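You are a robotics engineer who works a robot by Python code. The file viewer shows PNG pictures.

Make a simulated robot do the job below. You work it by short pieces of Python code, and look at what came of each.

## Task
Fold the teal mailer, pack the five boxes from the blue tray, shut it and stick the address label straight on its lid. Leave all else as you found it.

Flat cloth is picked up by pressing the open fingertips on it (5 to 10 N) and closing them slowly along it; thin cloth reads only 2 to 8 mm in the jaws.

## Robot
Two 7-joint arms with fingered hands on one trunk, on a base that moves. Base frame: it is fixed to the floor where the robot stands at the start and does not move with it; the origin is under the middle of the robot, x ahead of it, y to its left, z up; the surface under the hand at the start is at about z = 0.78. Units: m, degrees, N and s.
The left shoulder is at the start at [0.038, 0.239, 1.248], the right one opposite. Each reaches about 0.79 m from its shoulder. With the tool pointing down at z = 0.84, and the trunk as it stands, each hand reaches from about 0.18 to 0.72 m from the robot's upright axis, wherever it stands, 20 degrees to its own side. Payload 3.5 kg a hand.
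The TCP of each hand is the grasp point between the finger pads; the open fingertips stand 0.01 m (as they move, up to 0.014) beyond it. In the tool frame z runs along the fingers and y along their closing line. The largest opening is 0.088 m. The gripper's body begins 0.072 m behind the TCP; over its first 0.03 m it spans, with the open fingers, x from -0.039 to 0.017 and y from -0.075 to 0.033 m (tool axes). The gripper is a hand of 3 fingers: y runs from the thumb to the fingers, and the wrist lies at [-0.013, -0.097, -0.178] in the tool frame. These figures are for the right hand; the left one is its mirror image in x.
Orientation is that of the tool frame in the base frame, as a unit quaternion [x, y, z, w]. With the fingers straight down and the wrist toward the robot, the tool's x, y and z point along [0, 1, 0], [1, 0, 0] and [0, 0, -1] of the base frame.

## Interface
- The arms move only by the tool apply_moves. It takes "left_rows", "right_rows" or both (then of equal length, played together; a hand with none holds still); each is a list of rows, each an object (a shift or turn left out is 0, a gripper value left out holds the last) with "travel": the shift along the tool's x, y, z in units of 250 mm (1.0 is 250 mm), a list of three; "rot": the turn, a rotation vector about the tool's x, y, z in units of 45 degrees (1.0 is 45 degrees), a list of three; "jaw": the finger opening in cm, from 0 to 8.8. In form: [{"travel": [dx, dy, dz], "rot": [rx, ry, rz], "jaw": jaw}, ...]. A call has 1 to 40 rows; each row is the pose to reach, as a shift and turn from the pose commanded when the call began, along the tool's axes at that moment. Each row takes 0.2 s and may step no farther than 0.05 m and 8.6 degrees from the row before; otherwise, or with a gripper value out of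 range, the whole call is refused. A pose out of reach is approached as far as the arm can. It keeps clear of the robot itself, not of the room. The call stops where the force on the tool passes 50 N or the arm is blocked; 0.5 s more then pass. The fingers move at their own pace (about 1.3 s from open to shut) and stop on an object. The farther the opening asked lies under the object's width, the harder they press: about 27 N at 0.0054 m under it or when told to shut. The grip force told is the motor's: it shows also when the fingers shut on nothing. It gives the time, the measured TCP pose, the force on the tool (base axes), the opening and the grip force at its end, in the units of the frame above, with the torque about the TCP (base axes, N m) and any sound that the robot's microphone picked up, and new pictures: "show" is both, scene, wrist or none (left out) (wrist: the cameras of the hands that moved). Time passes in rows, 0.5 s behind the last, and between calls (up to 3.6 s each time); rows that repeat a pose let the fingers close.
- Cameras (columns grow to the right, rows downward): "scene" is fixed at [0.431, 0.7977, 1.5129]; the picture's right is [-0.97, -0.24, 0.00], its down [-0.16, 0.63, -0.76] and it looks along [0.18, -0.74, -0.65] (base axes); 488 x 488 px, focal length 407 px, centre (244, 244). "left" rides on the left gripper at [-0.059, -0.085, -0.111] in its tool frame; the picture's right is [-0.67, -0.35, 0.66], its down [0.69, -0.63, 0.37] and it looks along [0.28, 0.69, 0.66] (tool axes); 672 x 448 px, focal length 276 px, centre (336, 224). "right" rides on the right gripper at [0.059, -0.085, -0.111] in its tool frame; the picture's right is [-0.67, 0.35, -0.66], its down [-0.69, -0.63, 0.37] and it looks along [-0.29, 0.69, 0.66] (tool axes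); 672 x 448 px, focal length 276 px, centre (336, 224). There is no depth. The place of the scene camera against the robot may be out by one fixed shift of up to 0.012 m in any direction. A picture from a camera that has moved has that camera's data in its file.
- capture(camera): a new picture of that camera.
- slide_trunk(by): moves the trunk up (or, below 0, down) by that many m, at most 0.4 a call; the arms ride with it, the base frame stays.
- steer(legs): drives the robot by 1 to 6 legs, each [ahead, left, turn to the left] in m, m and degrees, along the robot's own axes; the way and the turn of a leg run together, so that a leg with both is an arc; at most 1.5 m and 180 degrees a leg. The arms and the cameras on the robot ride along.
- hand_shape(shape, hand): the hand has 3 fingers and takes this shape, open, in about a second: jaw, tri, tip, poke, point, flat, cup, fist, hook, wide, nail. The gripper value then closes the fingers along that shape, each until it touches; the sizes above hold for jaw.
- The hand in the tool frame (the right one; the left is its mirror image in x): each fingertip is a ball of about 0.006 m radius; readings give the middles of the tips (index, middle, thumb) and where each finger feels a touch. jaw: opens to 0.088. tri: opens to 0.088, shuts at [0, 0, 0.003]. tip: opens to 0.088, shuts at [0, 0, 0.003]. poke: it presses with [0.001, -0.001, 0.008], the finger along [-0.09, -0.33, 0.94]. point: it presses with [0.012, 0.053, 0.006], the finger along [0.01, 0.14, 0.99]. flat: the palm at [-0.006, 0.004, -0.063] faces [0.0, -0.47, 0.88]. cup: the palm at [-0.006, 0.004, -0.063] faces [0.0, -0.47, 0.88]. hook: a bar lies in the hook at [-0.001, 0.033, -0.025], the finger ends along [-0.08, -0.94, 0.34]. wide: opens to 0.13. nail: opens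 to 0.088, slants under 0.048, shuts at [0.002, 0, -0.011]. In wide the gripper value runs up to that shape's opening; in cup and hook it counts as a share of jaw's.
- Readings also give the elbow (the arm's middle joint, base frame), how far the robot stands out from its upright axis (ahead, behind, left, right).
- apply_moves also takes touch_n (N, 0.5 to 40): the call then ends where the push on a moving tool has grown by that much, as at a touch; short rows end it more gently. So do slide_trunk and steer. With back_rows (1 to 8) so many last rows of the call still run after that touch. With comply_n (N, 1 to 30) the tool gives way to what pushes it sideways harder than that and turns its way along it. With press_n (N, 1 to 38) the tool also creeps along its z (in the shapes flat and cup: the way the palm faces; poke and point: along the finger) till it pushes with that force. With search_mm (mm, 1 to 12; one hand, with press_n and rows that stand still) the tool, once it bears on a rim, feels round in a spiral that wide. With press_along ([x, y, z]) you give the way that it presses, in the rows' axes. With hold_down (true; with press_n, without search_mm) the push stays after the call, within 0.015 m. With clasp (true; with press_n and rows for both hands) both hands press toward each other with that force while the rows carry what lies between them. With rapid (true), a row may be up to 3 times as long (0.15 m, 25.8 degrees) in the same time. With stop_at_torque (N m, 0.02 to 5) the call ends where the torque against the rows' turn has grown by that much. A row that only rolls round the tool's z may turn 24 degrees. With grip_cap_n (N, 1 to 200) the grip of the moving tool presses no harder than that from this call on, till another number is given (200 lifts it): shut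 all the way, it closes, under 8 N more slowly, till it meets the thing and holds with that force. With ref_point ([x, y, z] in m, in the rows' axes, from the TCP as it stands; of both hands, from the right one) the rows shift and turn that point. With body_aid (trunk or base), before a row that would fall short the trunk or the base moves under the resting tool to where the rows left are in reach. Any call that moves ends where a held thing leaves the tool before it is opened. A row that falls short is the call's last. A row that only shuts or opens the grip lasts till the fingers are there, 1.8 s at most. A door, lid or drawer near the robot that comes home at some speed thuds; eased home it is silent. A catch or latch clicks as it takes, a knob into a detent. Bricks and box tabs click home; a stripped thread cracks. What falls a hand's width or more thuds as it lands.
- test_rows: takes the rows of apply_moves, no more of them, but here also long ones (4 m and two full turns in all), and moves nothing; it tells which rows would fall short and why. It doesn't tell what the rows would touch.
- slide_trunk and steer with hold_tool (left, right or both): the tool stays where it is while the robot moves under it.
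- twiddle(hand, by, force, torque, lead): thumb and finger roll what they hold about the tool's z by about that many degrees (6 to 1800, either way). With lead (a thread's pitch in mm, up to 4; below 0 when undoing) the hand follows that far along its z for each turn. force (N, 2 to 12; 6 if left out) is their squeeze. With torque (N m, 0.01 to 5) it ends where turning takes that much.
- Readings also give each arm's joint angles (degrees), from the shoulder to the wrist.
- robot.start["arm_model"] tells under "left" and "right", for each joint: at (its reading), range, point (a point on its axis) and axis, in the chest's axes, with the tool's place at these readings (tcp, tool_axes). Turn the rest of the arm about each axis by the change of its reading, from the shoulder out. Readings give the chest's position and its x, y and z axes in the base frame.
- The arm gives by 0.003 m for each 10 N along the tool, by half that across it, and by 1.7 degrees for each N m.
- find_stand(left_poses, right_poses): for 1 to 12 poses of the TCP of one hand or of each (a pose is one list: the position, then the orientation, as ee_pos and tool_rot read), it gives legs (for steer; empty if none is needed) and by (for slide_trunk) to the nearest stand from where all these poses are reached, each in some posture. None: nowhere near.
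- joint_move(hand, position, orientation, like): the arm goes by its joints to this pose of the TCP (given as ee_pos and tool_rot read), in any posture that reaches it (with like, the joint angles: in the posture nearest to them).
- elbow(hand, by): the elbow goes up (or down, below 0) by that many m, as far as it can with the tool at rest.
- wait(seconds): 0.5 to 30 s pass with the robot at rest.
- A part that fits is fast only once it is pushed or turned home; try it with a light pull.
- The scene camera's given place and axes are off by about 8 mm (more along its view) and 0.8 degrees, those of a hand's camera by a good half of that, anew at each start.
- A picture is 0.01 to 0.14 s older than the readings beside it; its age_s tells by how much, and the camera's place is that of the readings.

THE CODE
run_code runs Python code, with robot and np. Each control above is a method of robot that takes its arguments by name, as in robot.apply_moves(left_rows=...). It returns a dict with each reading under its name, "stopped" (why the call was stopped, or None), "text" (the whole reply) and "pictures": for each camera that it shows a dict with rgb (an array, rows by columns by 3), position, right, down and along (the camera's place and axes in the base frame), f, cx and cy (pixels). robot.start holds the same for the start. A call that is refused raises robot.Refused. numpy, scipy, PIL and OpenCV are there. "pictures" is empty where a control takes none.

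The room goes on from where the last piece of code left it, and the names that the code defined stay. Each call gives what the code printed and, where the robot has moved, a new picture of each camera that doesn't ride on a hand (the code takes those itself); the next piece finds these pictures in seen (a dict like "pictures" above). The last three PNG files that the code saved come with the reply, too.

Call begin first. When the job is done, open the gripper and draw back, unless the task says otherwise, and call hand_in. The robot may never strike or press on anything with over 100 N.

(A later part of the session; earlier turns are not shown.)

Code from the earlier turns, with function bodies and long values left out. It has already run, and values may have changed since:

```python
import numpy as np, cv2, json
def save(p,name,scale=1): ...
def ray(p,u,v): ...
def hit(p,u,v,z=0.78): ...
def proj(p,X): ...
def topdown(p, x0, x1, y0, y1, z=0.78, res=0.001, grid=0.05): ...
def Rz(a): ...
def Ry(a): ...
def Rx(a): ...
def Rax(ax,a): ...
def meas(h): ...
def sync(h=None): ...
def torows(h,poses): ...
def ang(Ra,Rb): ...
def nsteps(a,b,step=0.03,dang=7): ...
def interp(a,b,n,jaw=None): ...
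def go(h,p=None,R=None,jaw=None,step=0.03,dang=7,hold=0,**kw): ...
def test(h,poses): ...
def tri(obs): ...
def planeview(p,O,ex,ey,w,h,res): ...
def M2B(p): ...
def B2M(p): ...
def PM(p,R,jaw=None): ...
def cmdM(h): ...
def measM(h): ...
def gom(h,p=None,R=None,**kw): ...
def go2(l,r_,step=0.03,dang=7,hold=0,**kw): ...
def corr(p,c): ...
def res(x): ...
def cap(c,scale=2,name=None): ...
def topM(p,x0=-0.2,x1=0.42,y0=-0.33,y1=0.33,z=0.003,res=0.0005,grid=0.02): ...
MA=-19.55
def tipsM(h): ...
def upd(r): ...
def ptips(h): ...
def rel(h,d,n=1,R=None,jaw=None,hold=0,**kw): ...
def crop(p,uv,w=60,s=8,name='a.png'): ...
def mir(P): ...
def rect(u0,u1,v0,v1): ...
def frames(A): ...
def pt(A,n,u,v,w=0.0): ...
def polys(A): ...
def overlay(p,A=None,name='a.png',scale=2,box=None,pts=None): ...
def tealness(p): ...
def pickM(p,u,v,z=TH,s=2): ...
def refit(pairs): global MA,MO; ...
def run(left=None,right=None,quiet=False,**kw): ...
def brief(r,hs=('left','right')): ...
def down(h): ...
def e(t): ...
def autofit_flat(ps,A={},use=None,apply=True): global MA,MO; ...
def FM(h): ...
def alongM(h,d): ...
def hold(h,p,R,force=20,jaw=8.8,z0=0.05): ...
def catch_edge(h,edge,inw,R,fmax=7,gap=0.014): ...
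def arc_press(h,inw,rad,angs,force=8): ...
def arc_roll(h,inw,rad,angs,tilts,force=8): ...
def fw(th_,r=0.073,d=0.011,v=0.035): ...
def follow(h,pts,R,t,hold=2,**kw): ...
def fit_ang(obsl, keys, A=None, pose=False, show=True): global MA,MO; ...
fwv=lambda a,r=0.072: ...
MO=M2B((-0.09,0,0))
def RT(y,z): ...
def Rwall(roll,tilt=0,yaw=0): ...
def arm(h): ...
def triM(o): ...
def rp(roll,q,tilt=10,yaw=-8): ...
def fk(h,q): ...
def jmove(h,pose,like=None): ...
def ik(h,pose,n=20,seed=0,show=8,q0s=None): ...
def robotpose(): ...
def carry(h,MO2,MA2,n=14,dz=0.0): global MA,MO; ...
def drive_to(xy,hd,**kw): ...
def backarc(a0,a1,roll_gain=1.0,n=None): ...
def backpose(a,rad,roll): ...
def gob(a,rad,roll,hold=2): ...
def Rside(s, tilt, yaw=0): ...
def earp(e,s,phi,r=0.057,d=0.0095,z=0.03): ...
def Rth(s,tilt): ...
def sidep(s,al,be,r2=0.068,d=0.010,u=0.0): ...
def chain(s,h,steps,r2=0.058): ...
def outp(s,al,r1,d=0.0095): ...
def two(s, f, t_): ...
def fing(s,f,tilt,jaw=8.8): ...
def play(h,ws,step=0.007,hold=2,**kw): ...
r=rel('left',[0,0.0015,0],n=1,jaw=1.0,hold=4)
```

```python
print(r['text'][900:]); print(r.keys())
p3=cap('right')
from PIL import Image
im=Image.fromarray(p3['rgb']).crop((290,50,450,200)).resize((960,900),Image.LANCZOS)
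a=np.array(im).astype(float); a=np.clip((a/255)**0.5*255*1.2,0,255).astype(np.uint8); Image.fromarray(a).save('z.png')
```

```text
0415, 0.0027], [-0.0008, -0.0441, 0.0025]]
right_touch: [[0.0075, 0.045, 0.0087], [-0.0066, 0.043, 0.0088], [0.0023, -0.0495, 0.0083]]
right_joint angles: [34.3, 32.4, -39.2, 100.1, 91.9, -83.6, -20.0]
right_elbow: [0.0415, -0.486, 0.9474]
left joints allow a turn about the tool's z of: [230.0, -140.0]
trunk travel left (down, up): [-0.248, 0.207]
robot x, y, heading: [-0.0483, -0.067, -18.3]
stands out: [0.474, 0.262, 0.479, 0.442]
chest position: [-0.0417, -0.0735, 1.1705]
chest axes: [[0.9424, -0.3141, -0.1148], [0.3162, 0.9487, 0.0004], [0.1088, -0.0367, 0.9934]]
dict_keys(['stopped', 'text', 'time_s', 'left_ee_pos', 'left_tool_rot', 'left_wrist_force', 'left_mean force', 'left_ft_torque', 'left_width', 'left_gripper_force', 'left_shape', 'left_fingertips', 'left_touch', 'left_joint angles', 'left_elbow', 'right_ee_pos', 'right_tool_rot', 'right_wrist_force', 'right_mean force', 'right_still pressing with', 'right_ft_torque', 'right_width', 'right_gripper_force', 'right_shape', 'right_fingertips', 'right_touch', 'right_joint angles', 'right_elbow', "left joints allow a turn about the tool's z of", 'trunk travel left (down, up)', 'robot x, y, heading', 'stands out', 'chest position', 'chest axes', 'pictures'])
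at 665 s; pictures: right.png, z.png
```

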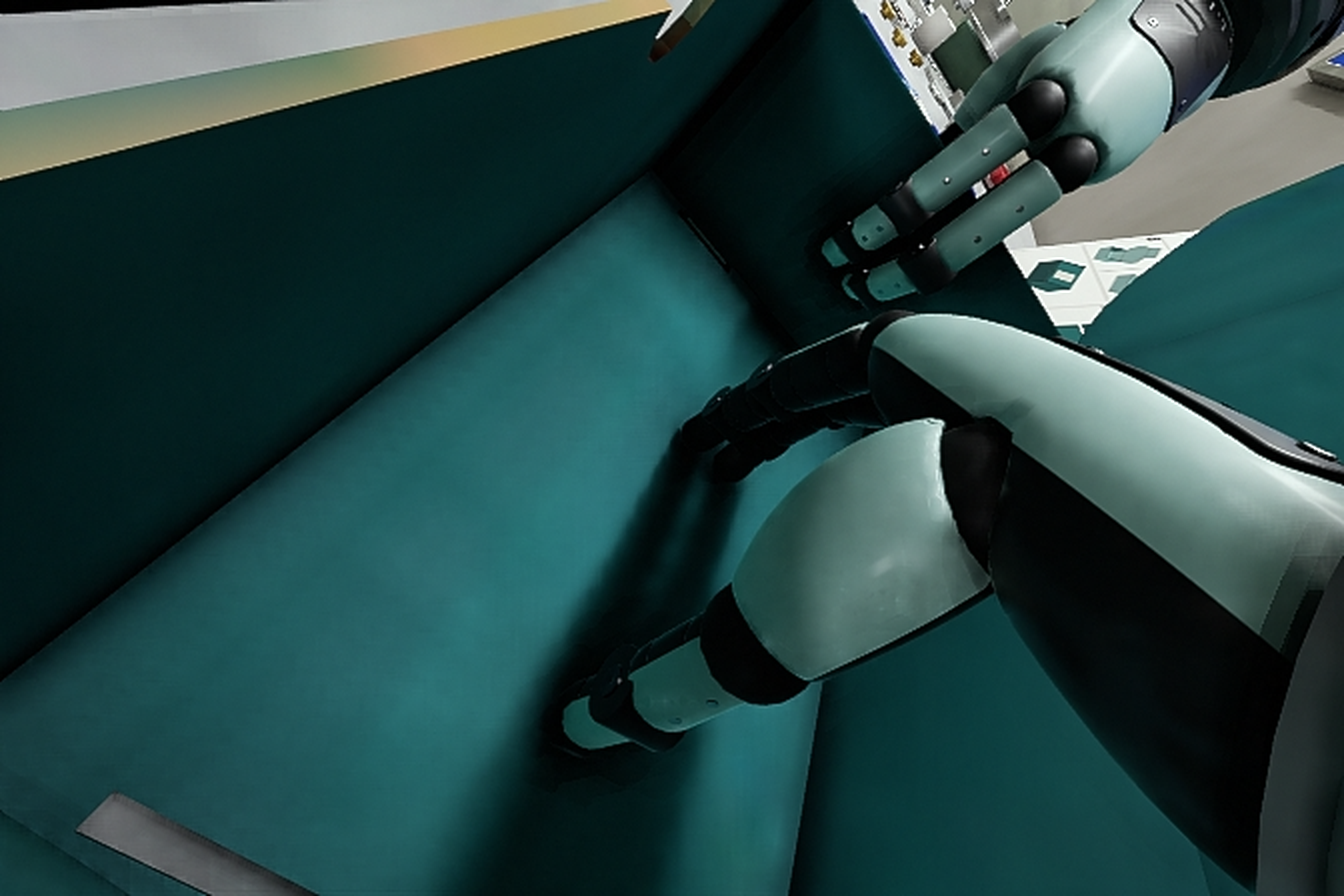

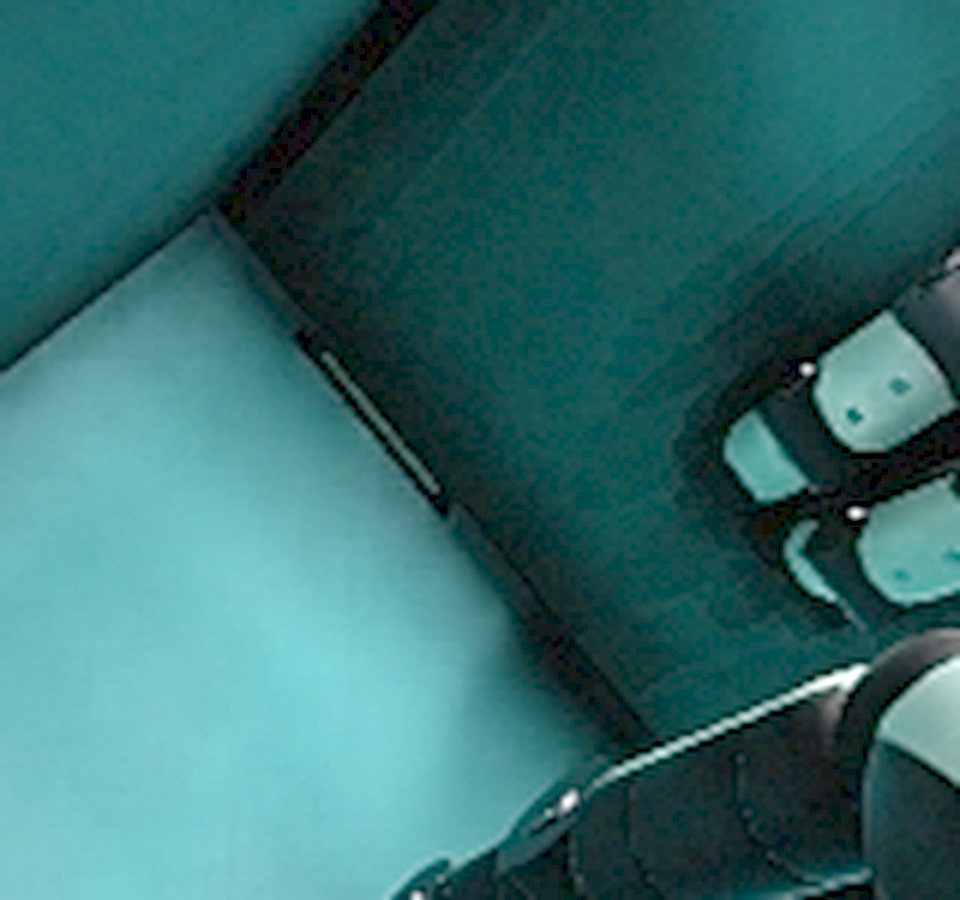

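```python
def snd(r):
    ks=[k for k in r.keys() if 'sound' in k or 'heard' in k or 'micro' in k]
    for k in ks: print('SOUND',k,r[k])
    for l in r['text'].split('\n'):
        if any(w in l for w in ['click','thud','crack','sound','heard']): print('TXT',l)
r=rel('left',[0,0.0005,0],n=1,jaw=0.5,hold=4); snd(r); ptips('left')
r=rel('left',[0,0,-0.002],n=2,hold=2); snd(r); ptips('left')
def zoom(p,box,name='z.png',g=0.5,k=6):
    im=Image.fromarray(p['rgb']).crop(box); im=im.resize((im.width*k,im.height*k),Image.LANCZOS)
    a=np.array(im).astype(float); a=np.clip((a/255)**g*255*1.1,0,255).astype(np.uint8); Image.fromarray(a).save(name)
p3=cap('right'); zoom(p3,(290,50,450,200))
```

```text
t=665.9 | L pM=[-0.0019, 0.1162, 0.0461] FM=[2.0, -5.5, 0.3] w=0.0107 g=19.7 right_still pressing with: 26
left tips [[-0.0099, 0.1058, 0.0427], [0.0065, 0.1037, 0.0428], [-0.0026, 0.12, 0.0454]] touch [[-0.0098, 0.1075, 0.0436], [0.0068, 0.108, 0.0436], [-0.0028, 0.1171, 0.046]]
t=666.8 | L pM=[-0.002, 0.116, 0.0456] FM=[2.9, -4.8, 1.6] w=0.0108 g=20.6 right_still pressing with: 26
left tips [[-0.01, 0.1055, 0.0422], [0.0064, 0.1035, 0.0423], [-0.003, 0.1208, 0.046]] touch [[-0.0109, 0.1081, 0.0427], [0.0069, 0.1079, 0.0425], [-0.0024, 0.117, 0.0458]]
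at 667 s; pictures: scene, right.png, z.png
```

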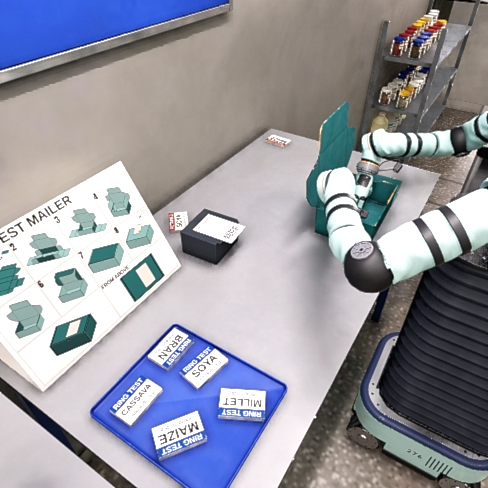

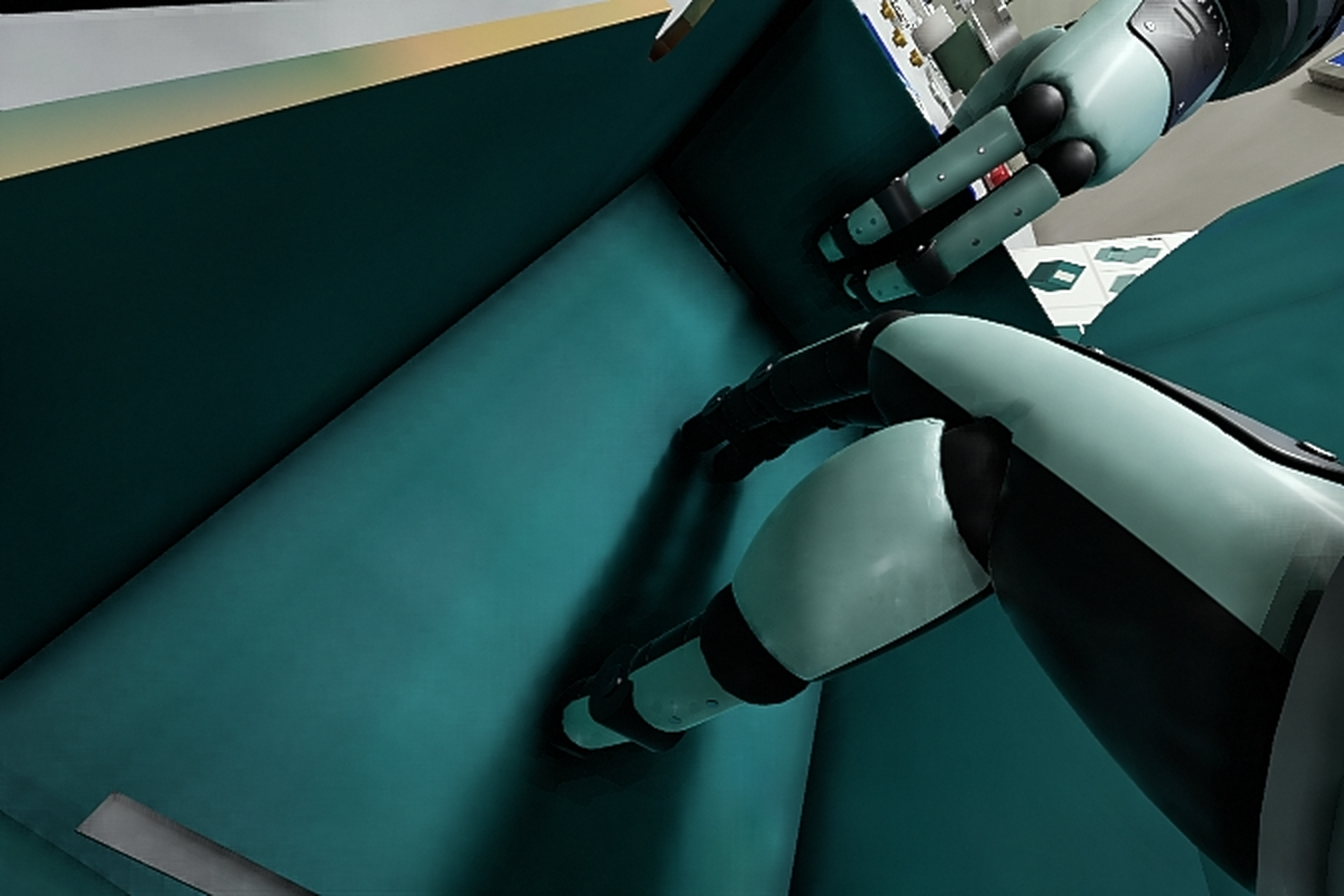

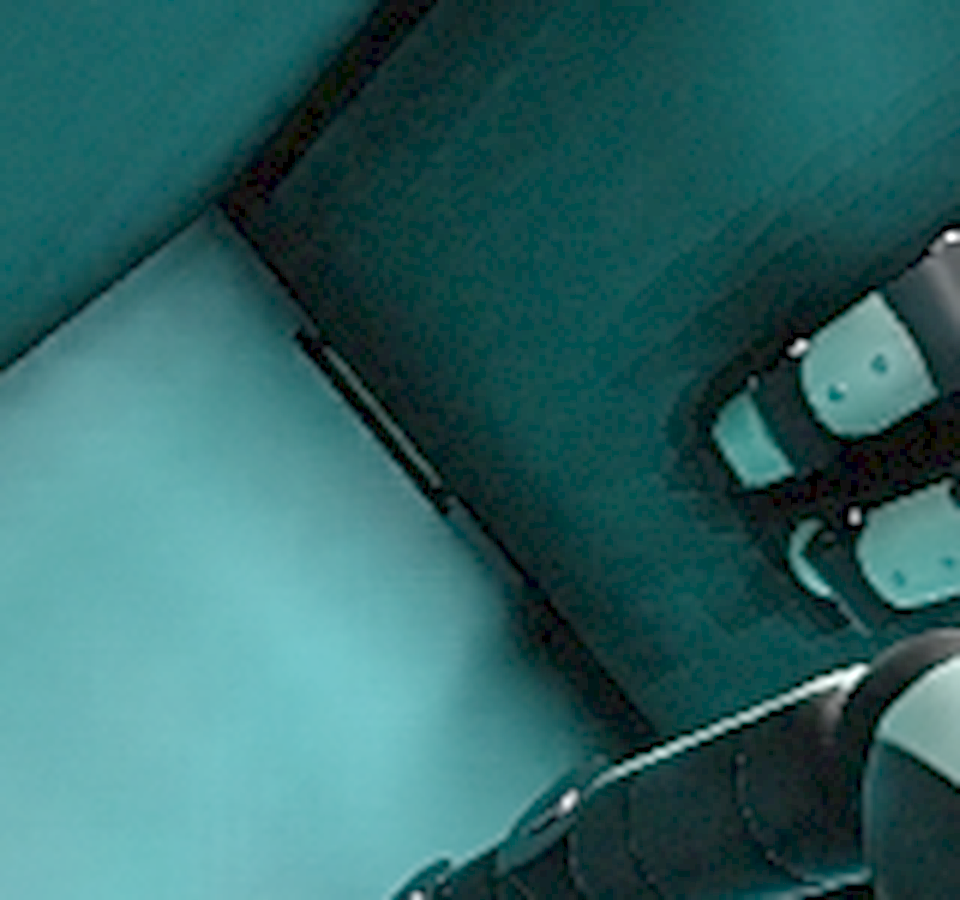

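```python
r=rel('left',[0,-0.002,0.001],n=2,jaw=1.6,hold=3); snd(r); ptips('left')
r=rel('left',[0,-0.002,0.0],n=2,jaw=2.6,hold=3); snd(r); ptips('left')
p3=cap('right'); zoom(p3,(290,50,450,200)); p2=cap('left')
```

```text
t=667.9 | L pM=[-0.0024, 0.1151, 0.0466] FM=[0.2, -1.5, -0.2] w=0.0173 g=0.1 right_still pressing with: 26
left tips [[-0.0106, 0.1002, 0.0424], [0.0078, 0.0998, 0.0431], [-0.0028, 0.1224, 0.0454]] touch [[-0.0108, 0.1054, 0.0426], [0.0074, 0.1053, 0.0435], [-0.0034, 0.1163, 0.0466]]
t=669.3 | L pM=[-0.0023, 0.1137, 0.0469] FM=[-0.4, -1.4, 0.4] w=0.0268 g=0.1 right_still pressing with: 26
left tips [[-0.0073, 0.0932, 0.0423], [0.0061, 0.0946, 0.0423], [-0.003, 0.1327, 0.0456]] touch [[-0.0076, 0.0987, 0.0421], [0.0065, 0.0984, 0.0414], None]
at 669 s; pictures: scene, right.png, z.png, left.png
```

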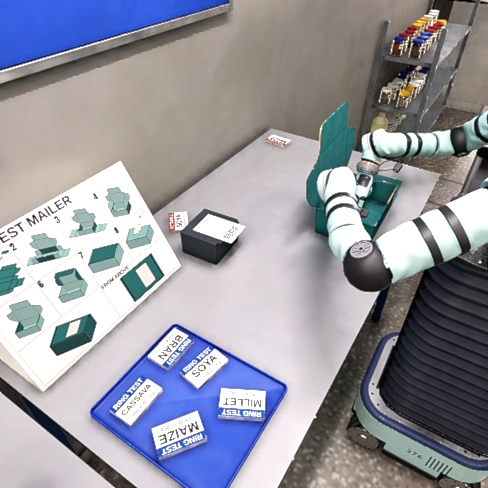

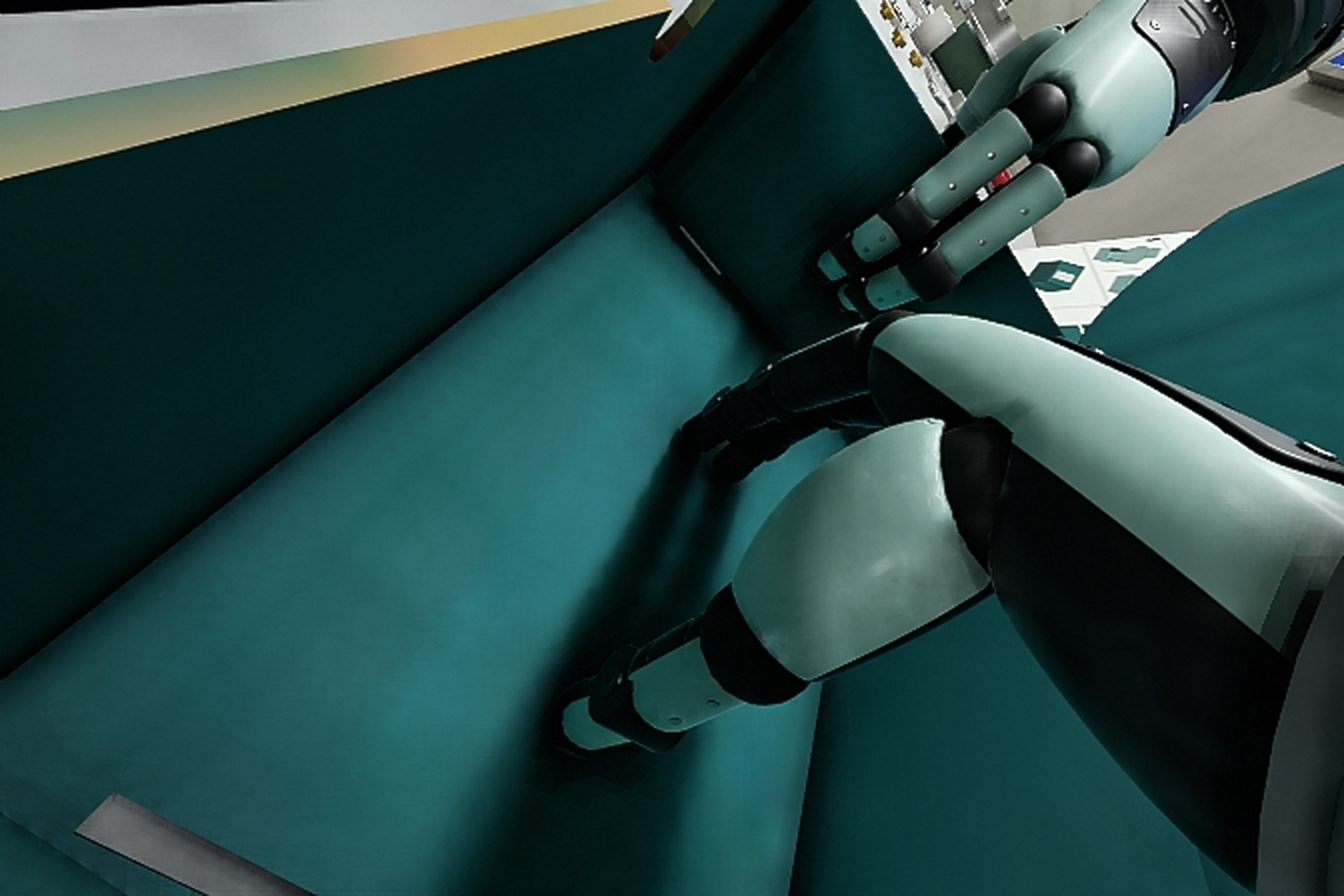

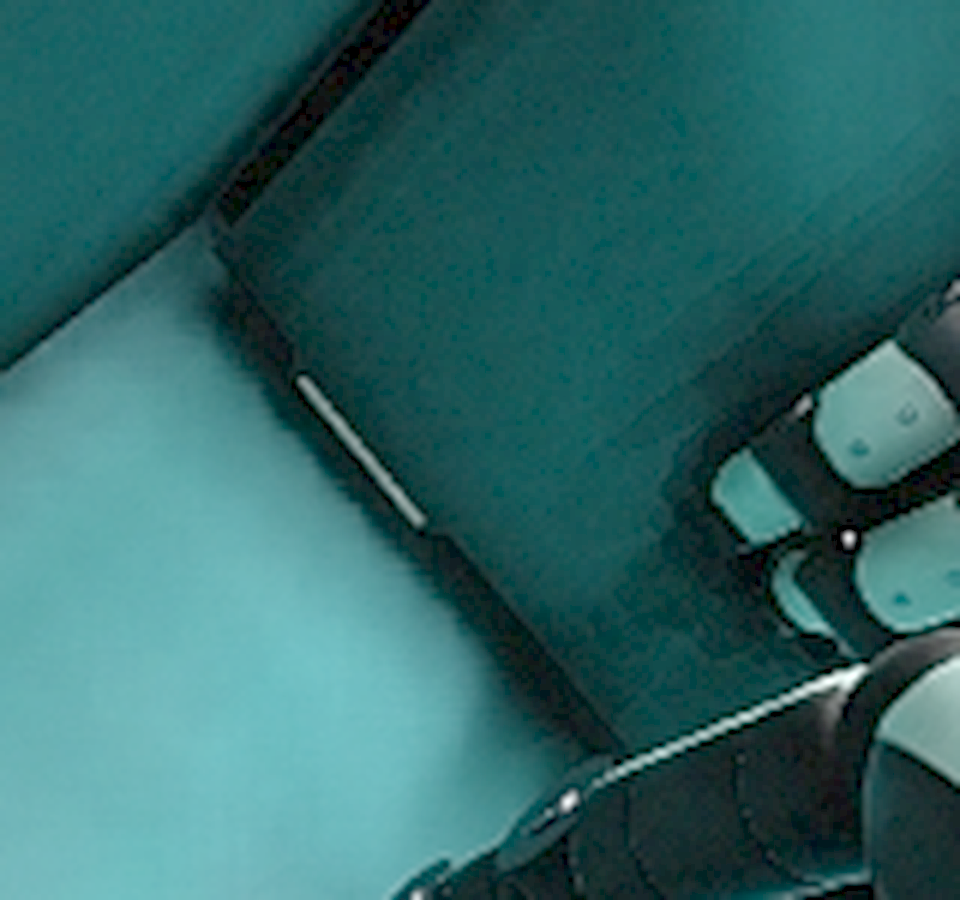

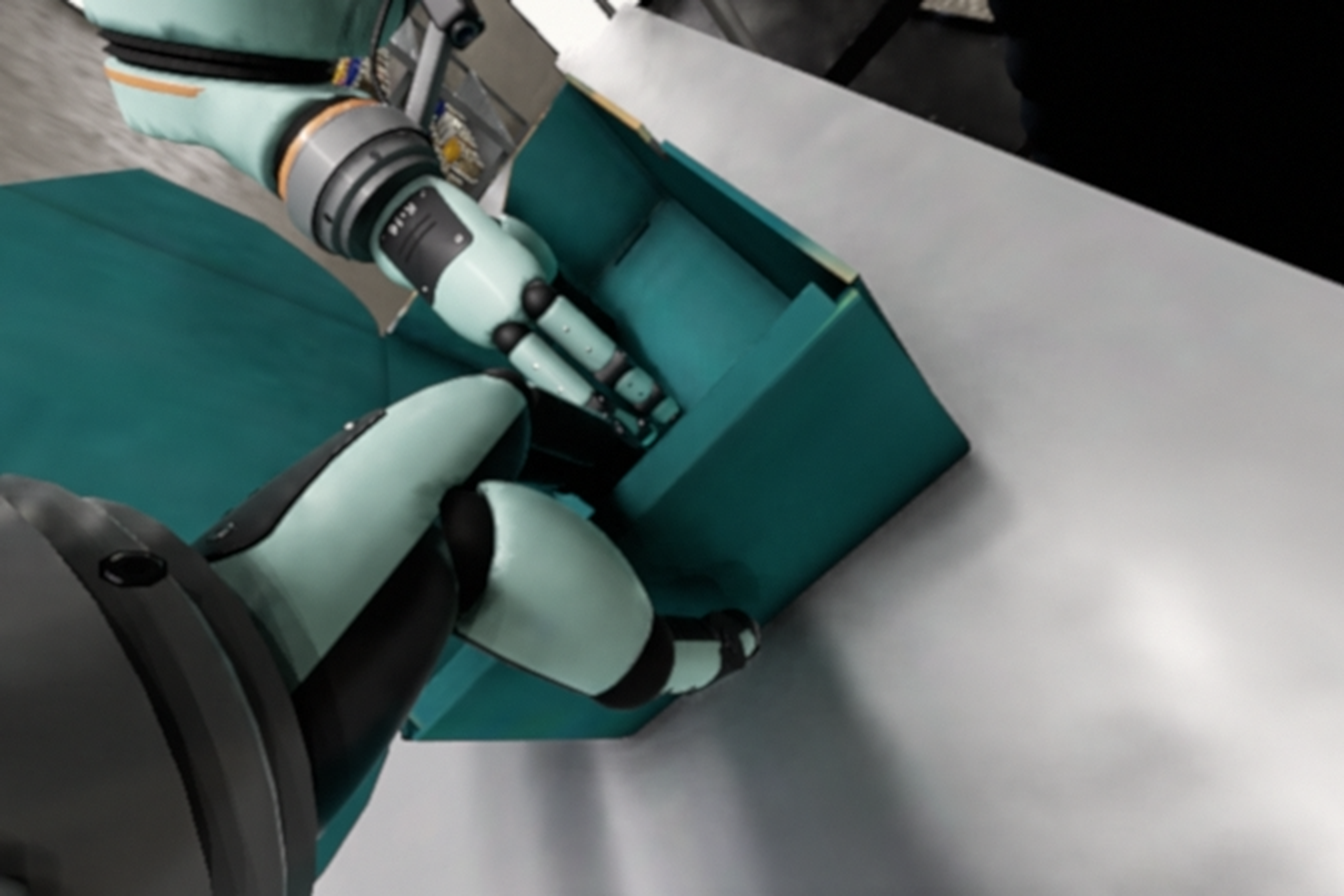

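```python
def rayM(p,u,v,s=2):
    d=np.array(p['right'])*((u/s-p['cx'])/p['f'])+np.array(p['down'])*((v/s-p['cy'])/p['f'])+np.array(p['along'])
    o=np.array(p['position'])
    Rm=Rz(-MA)
    return Rm@(o-np.array(MO)), Rm@d/np.linalg.norm(d)
def pickP(p,u,v,ax,val,s=2):
    o,d=rayM(p,u,v,s); t=(val-o[ax])/d[ax]; return np.round(o+t*d,4)
print(pickP(p2,855,290,1,0.1175),pickP(p2,412,728,1,0.1175),pickP(p2,970,448,1,0.1175),pickP(p2,635,738,1,0.1175))
print(pickP(p2,970,448,2,0.0),pickP(p2,635,738,2,0.0))
for vv in (0.106,0.108,0.11):
    print(vv,pickP(p2,810,283,1,vv),pickP(p2,612,490,1,vv),pickP(p3,858,0,1,vv),pickP(p3,1060,335,1,vv))
print(triM([(p2,810,283),(p3,830,-40)]) if False else '')
zoom(p2,(370,110,470,200),'z1.png',g=0.7,k=9); zoom(p2,(180,300,280,400),'z2.png',g=0.7,k=9)
```

```text
[-0.0798  0.1175  0.0899] [0.0678 0.1175 0.0903] [-0.0789  0.1175  0.0104] [0.0733 0.1175 0.0017]
[-0.0797  0.1126  0.    ] [0.0747 0.1168 0.    ]
0.106 [-0.0761  0.106   0.0882] [-0.0138  0.106   0.0875] [-0.0682  0.106   0.0913] [0.0638 0.106  0.0901]
0.108 [-0.0758  0.108   0.0901] [-0.0151  0.108   0.0894] [-0.0682  0.108   0.0911] [0.065  0.108  0.0899]
0.11 [-0.0756  0.11    0.092 ] [-0.0163  0.11    0.0913] [-0.0683  0.11    0.0909] [0.0662 0.11   0.0897]
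at 669 s; pictures: z1.png, z2.png
```

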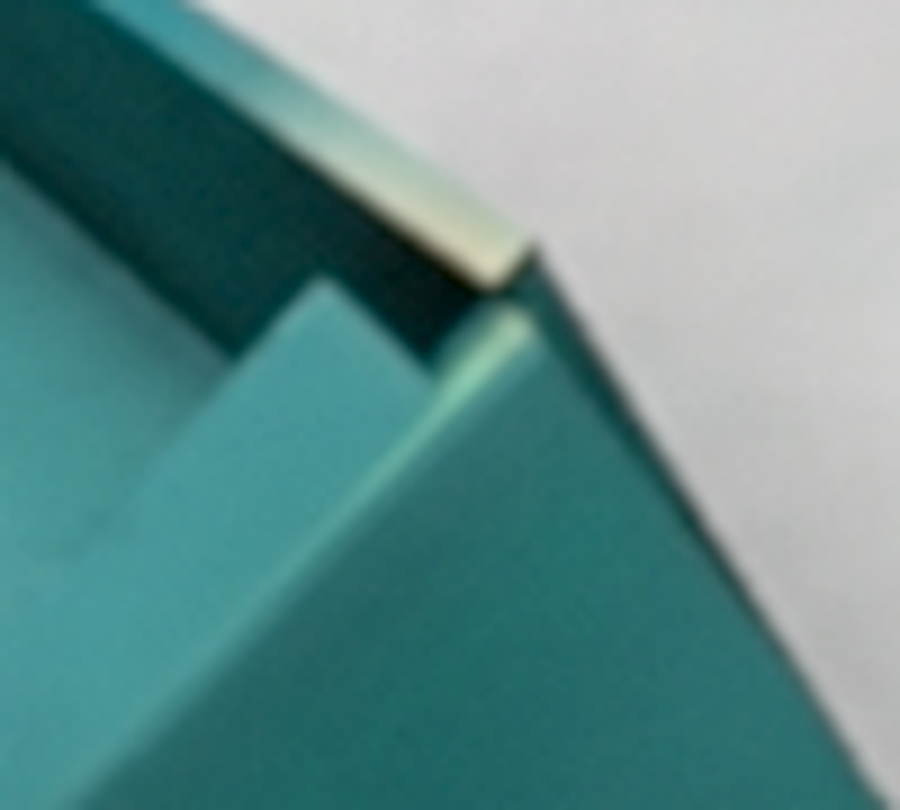

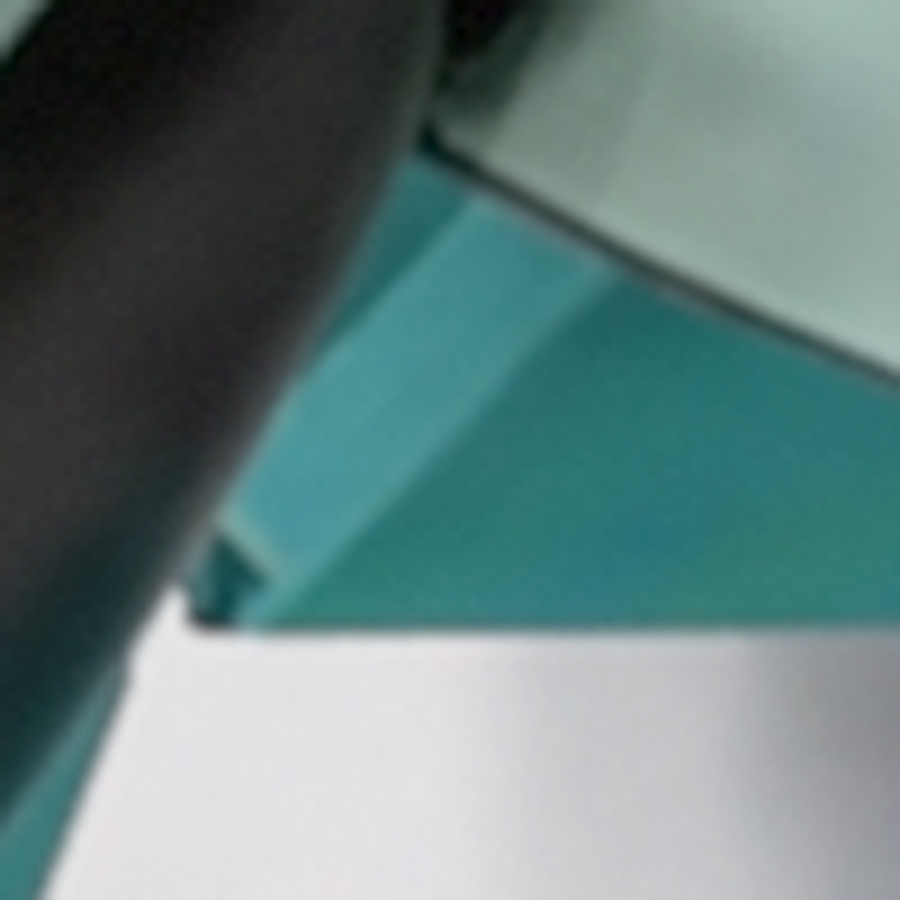

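```python
r=gom('left',[-0.002,0.1155,0.047],jaw=1.3,hold=3); snd(r); ptips('left')
for k in range(4):
    r=rel('left',[0,0,-0.006],n=3,hold=0,touch_n=8); snd(r); ptips('left'); print(r['stopped'])
    if r['stopped']: break
p3=cap('right'); zoom(p3,(290,50,450,200)); p2=cap('left')
```

```text
t=670.7 | L pM=[-0.003, 0.1156, 0.0475] FM=[0.0, -1.6, -0.3] w=0.0136 g=13.0 right_still pressing with: 26
left tips [[-0.008, 0.1045, 0.0444], [0.0065, 0.103, 0.044], [-0.0039, 0.1208, 0.0478]] touch [[-0.0086, 0.1072, 0.044], [0.0065, 0.107, 0.045], [-0.0031, 0.1168, 0.0475]]
t=671.8 | L pM=[-0.0028, 0.1152, 0.0415] FM=[-0.6, -3.4, 2.1] w=0.0146 g=8.1 right_still pressing with: 26
left tips [[-0.0077, 0.1041, 0.0384], [0.0067, 0.1027, 0.038], [-0.0037, 0.1223, 0.0416]] touch [[-0.008, 0.1089, 0.0385], [0.0059, 0.1074, 0.0398], [-0.0037, 0.1174, 0.0416]]
None
t=672.9 | L pM=[-0.0026, 0.1146, 0.036] FM=[0.8, -3.8, 1.8] w=0.0147 g=9.1 right_still pressing with: 26
left tips [[-0.0076, 0.1035, 0.0329], [0.0067, 0.1018, 0.0332], [-0.0025, 0.1234, 0.0352]] touch [[-0.0083, 0.1076, 0.0325], None, [-0.0026, 0.1166, 0.0358]]
None
t=674.3 STOP: stopped in row 3 (left hand): the held thing left the tool; the commanded pose is now the measured one | L pM=[-0.0017, 0.1144, 0.0308] FM=[-0.8, -2.0, 0.5] w=0.0125 g=0.0 right_still pressing with: 26
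left tips [[-0.0067, 0.1018, 0.0268], [0.0067, 0.102, 0.0269], [-0.0009, 0.1277, 0.0279]] touch [[-0.0067, 0.1064, 0.0268], [0.0073, 0.1068, 0.0268], None]
stopped in row 3 (left hand): the held thing left the tool; the commanded pose is now the measured one
at 674 s; pictures: scene, right.png, z.png, left.png
```

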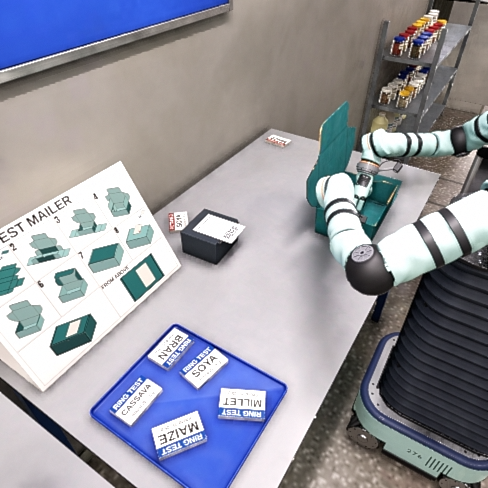

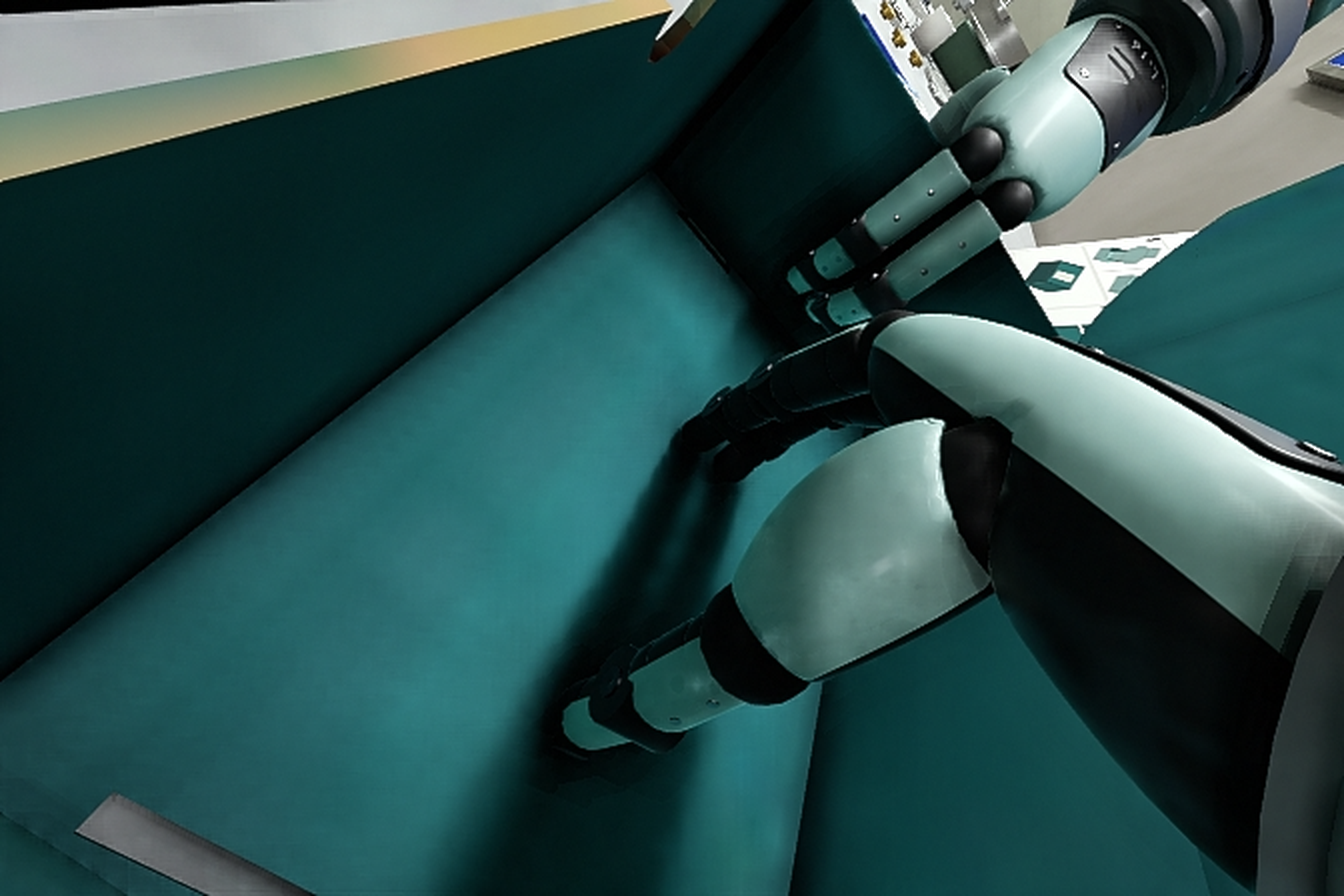

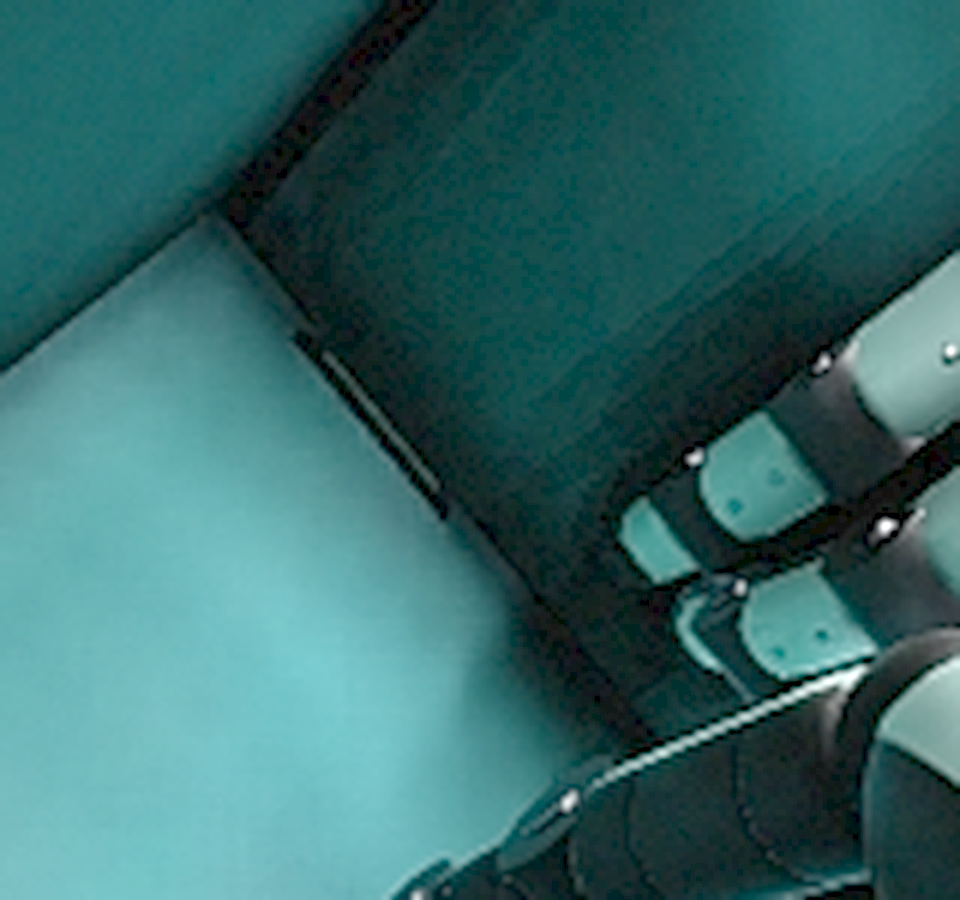

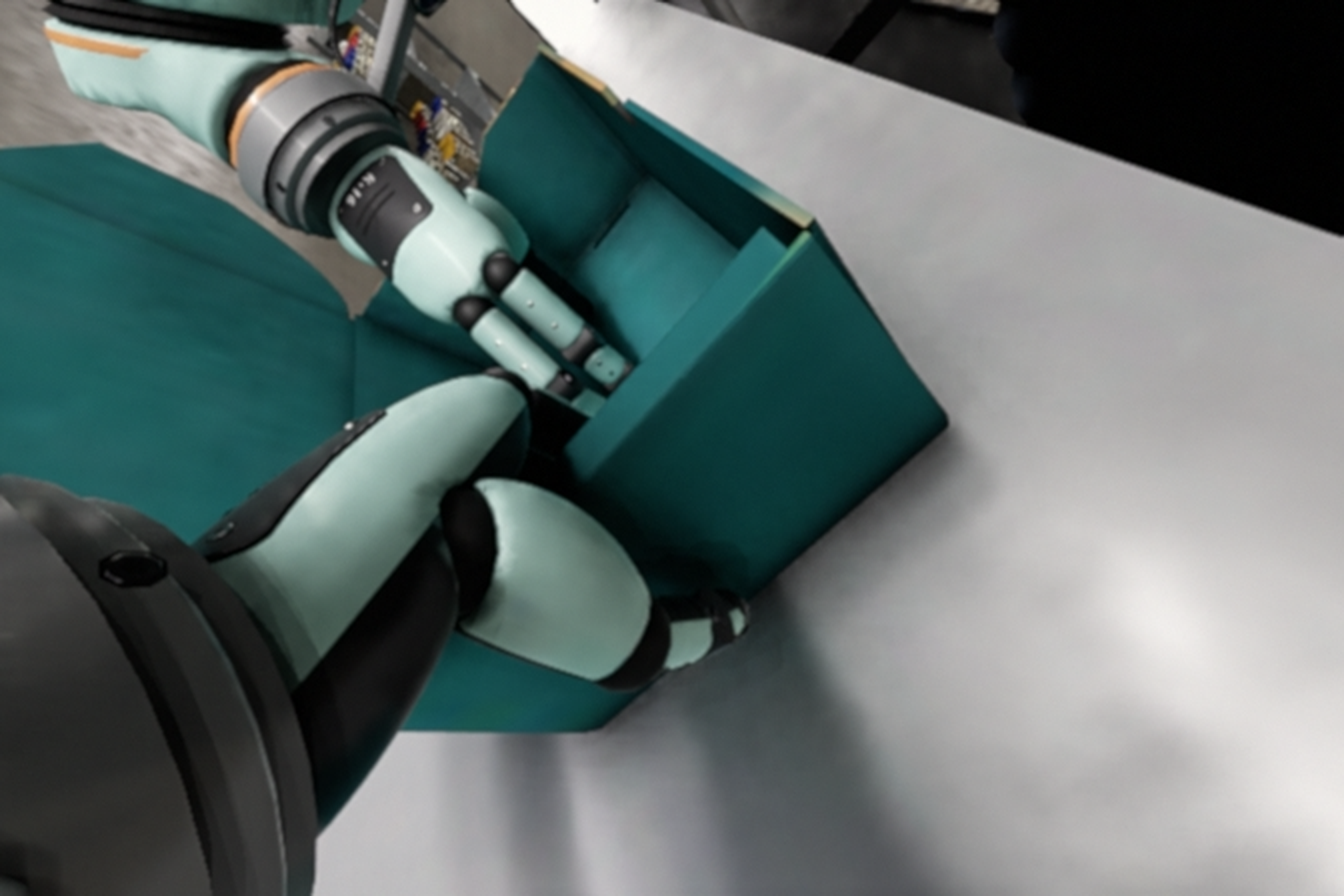

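```python
for k in range(4):
    r=gom('left',[-0.002,0.1152,0.027-0.0035*k],step=0.002,hold=0,touch_n=8,jaw=1.3); snd(r); ptips('left'); print(r['stopped'])
    if r['stopped'] or FM('left')[2]>8: break
p3=cap('right'); zoom(p3,(290,50,450,200)); p2=cap('left')
```

```text
t=675.2 | L pM=[-0.0023, 0.1169, 0.0268] FM=[0.6, -4.0, 1.7] w=0.0140 g=0.0 right_still pressing with: 26
left tips [[-0.0078, 0.1046, 0.0234], [0.0061, 0.1045, 0.0229], [-0.0015, 0.1302, 0.0239]] touch [[-0.0078, 0.1073, 0.023], [0.007, 0.1087, 0.0217], None]
None
t=675.9 | L pM=[-0.0035, 0.1158, 0.0233] FM=[-0.5, -3.6, 2.3] w=0.0127 g=0.0 right_still pressing with: 26
left tips [[-0.0084, 0.1031, 0.0189], [0.006, 0.1023, 0.0198], [-0.0027, 0.1291, 0.0204]] touch [[-0.0079, 0.1076, 0.0189], [0.0058, 0.1082, 0.0204], None]
None
t=676.7 | L pM=[-0.0022, 0.1149, 0.0203] FM=[-0.2, -3.5, 3.0] w=0.0128 g=0.0 right_still pressing with: 26
left tips [[-0.0075, 0.1023, 0.017], [0.0067, 0.103, 0.0173], [-0.0013, 0.1282, 0.0174]] touch [[-0.0074, 0.1073, 0.0163], [0.0064, 0.107, 0.0168], None]
None
t=677.4 | L pM=[-0.0034, 0.1152, 0.0182] FM=[-0.1, -4.2, 7.9] w=0.0140 g=0.1 right_still pressing with: 26
left tips [[-0.0088, 0.1026, 0.0149], [0.0054, 0.1034, 0.0152], [-0.0026, 0.1285, 0.0153]] touch [[-0.0082, 0.1086, 0.0152], [0.0058, 0.1085, 0.0154], None]
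None
at 677 s; pictures: scene, right.png, z.png, left.png
```

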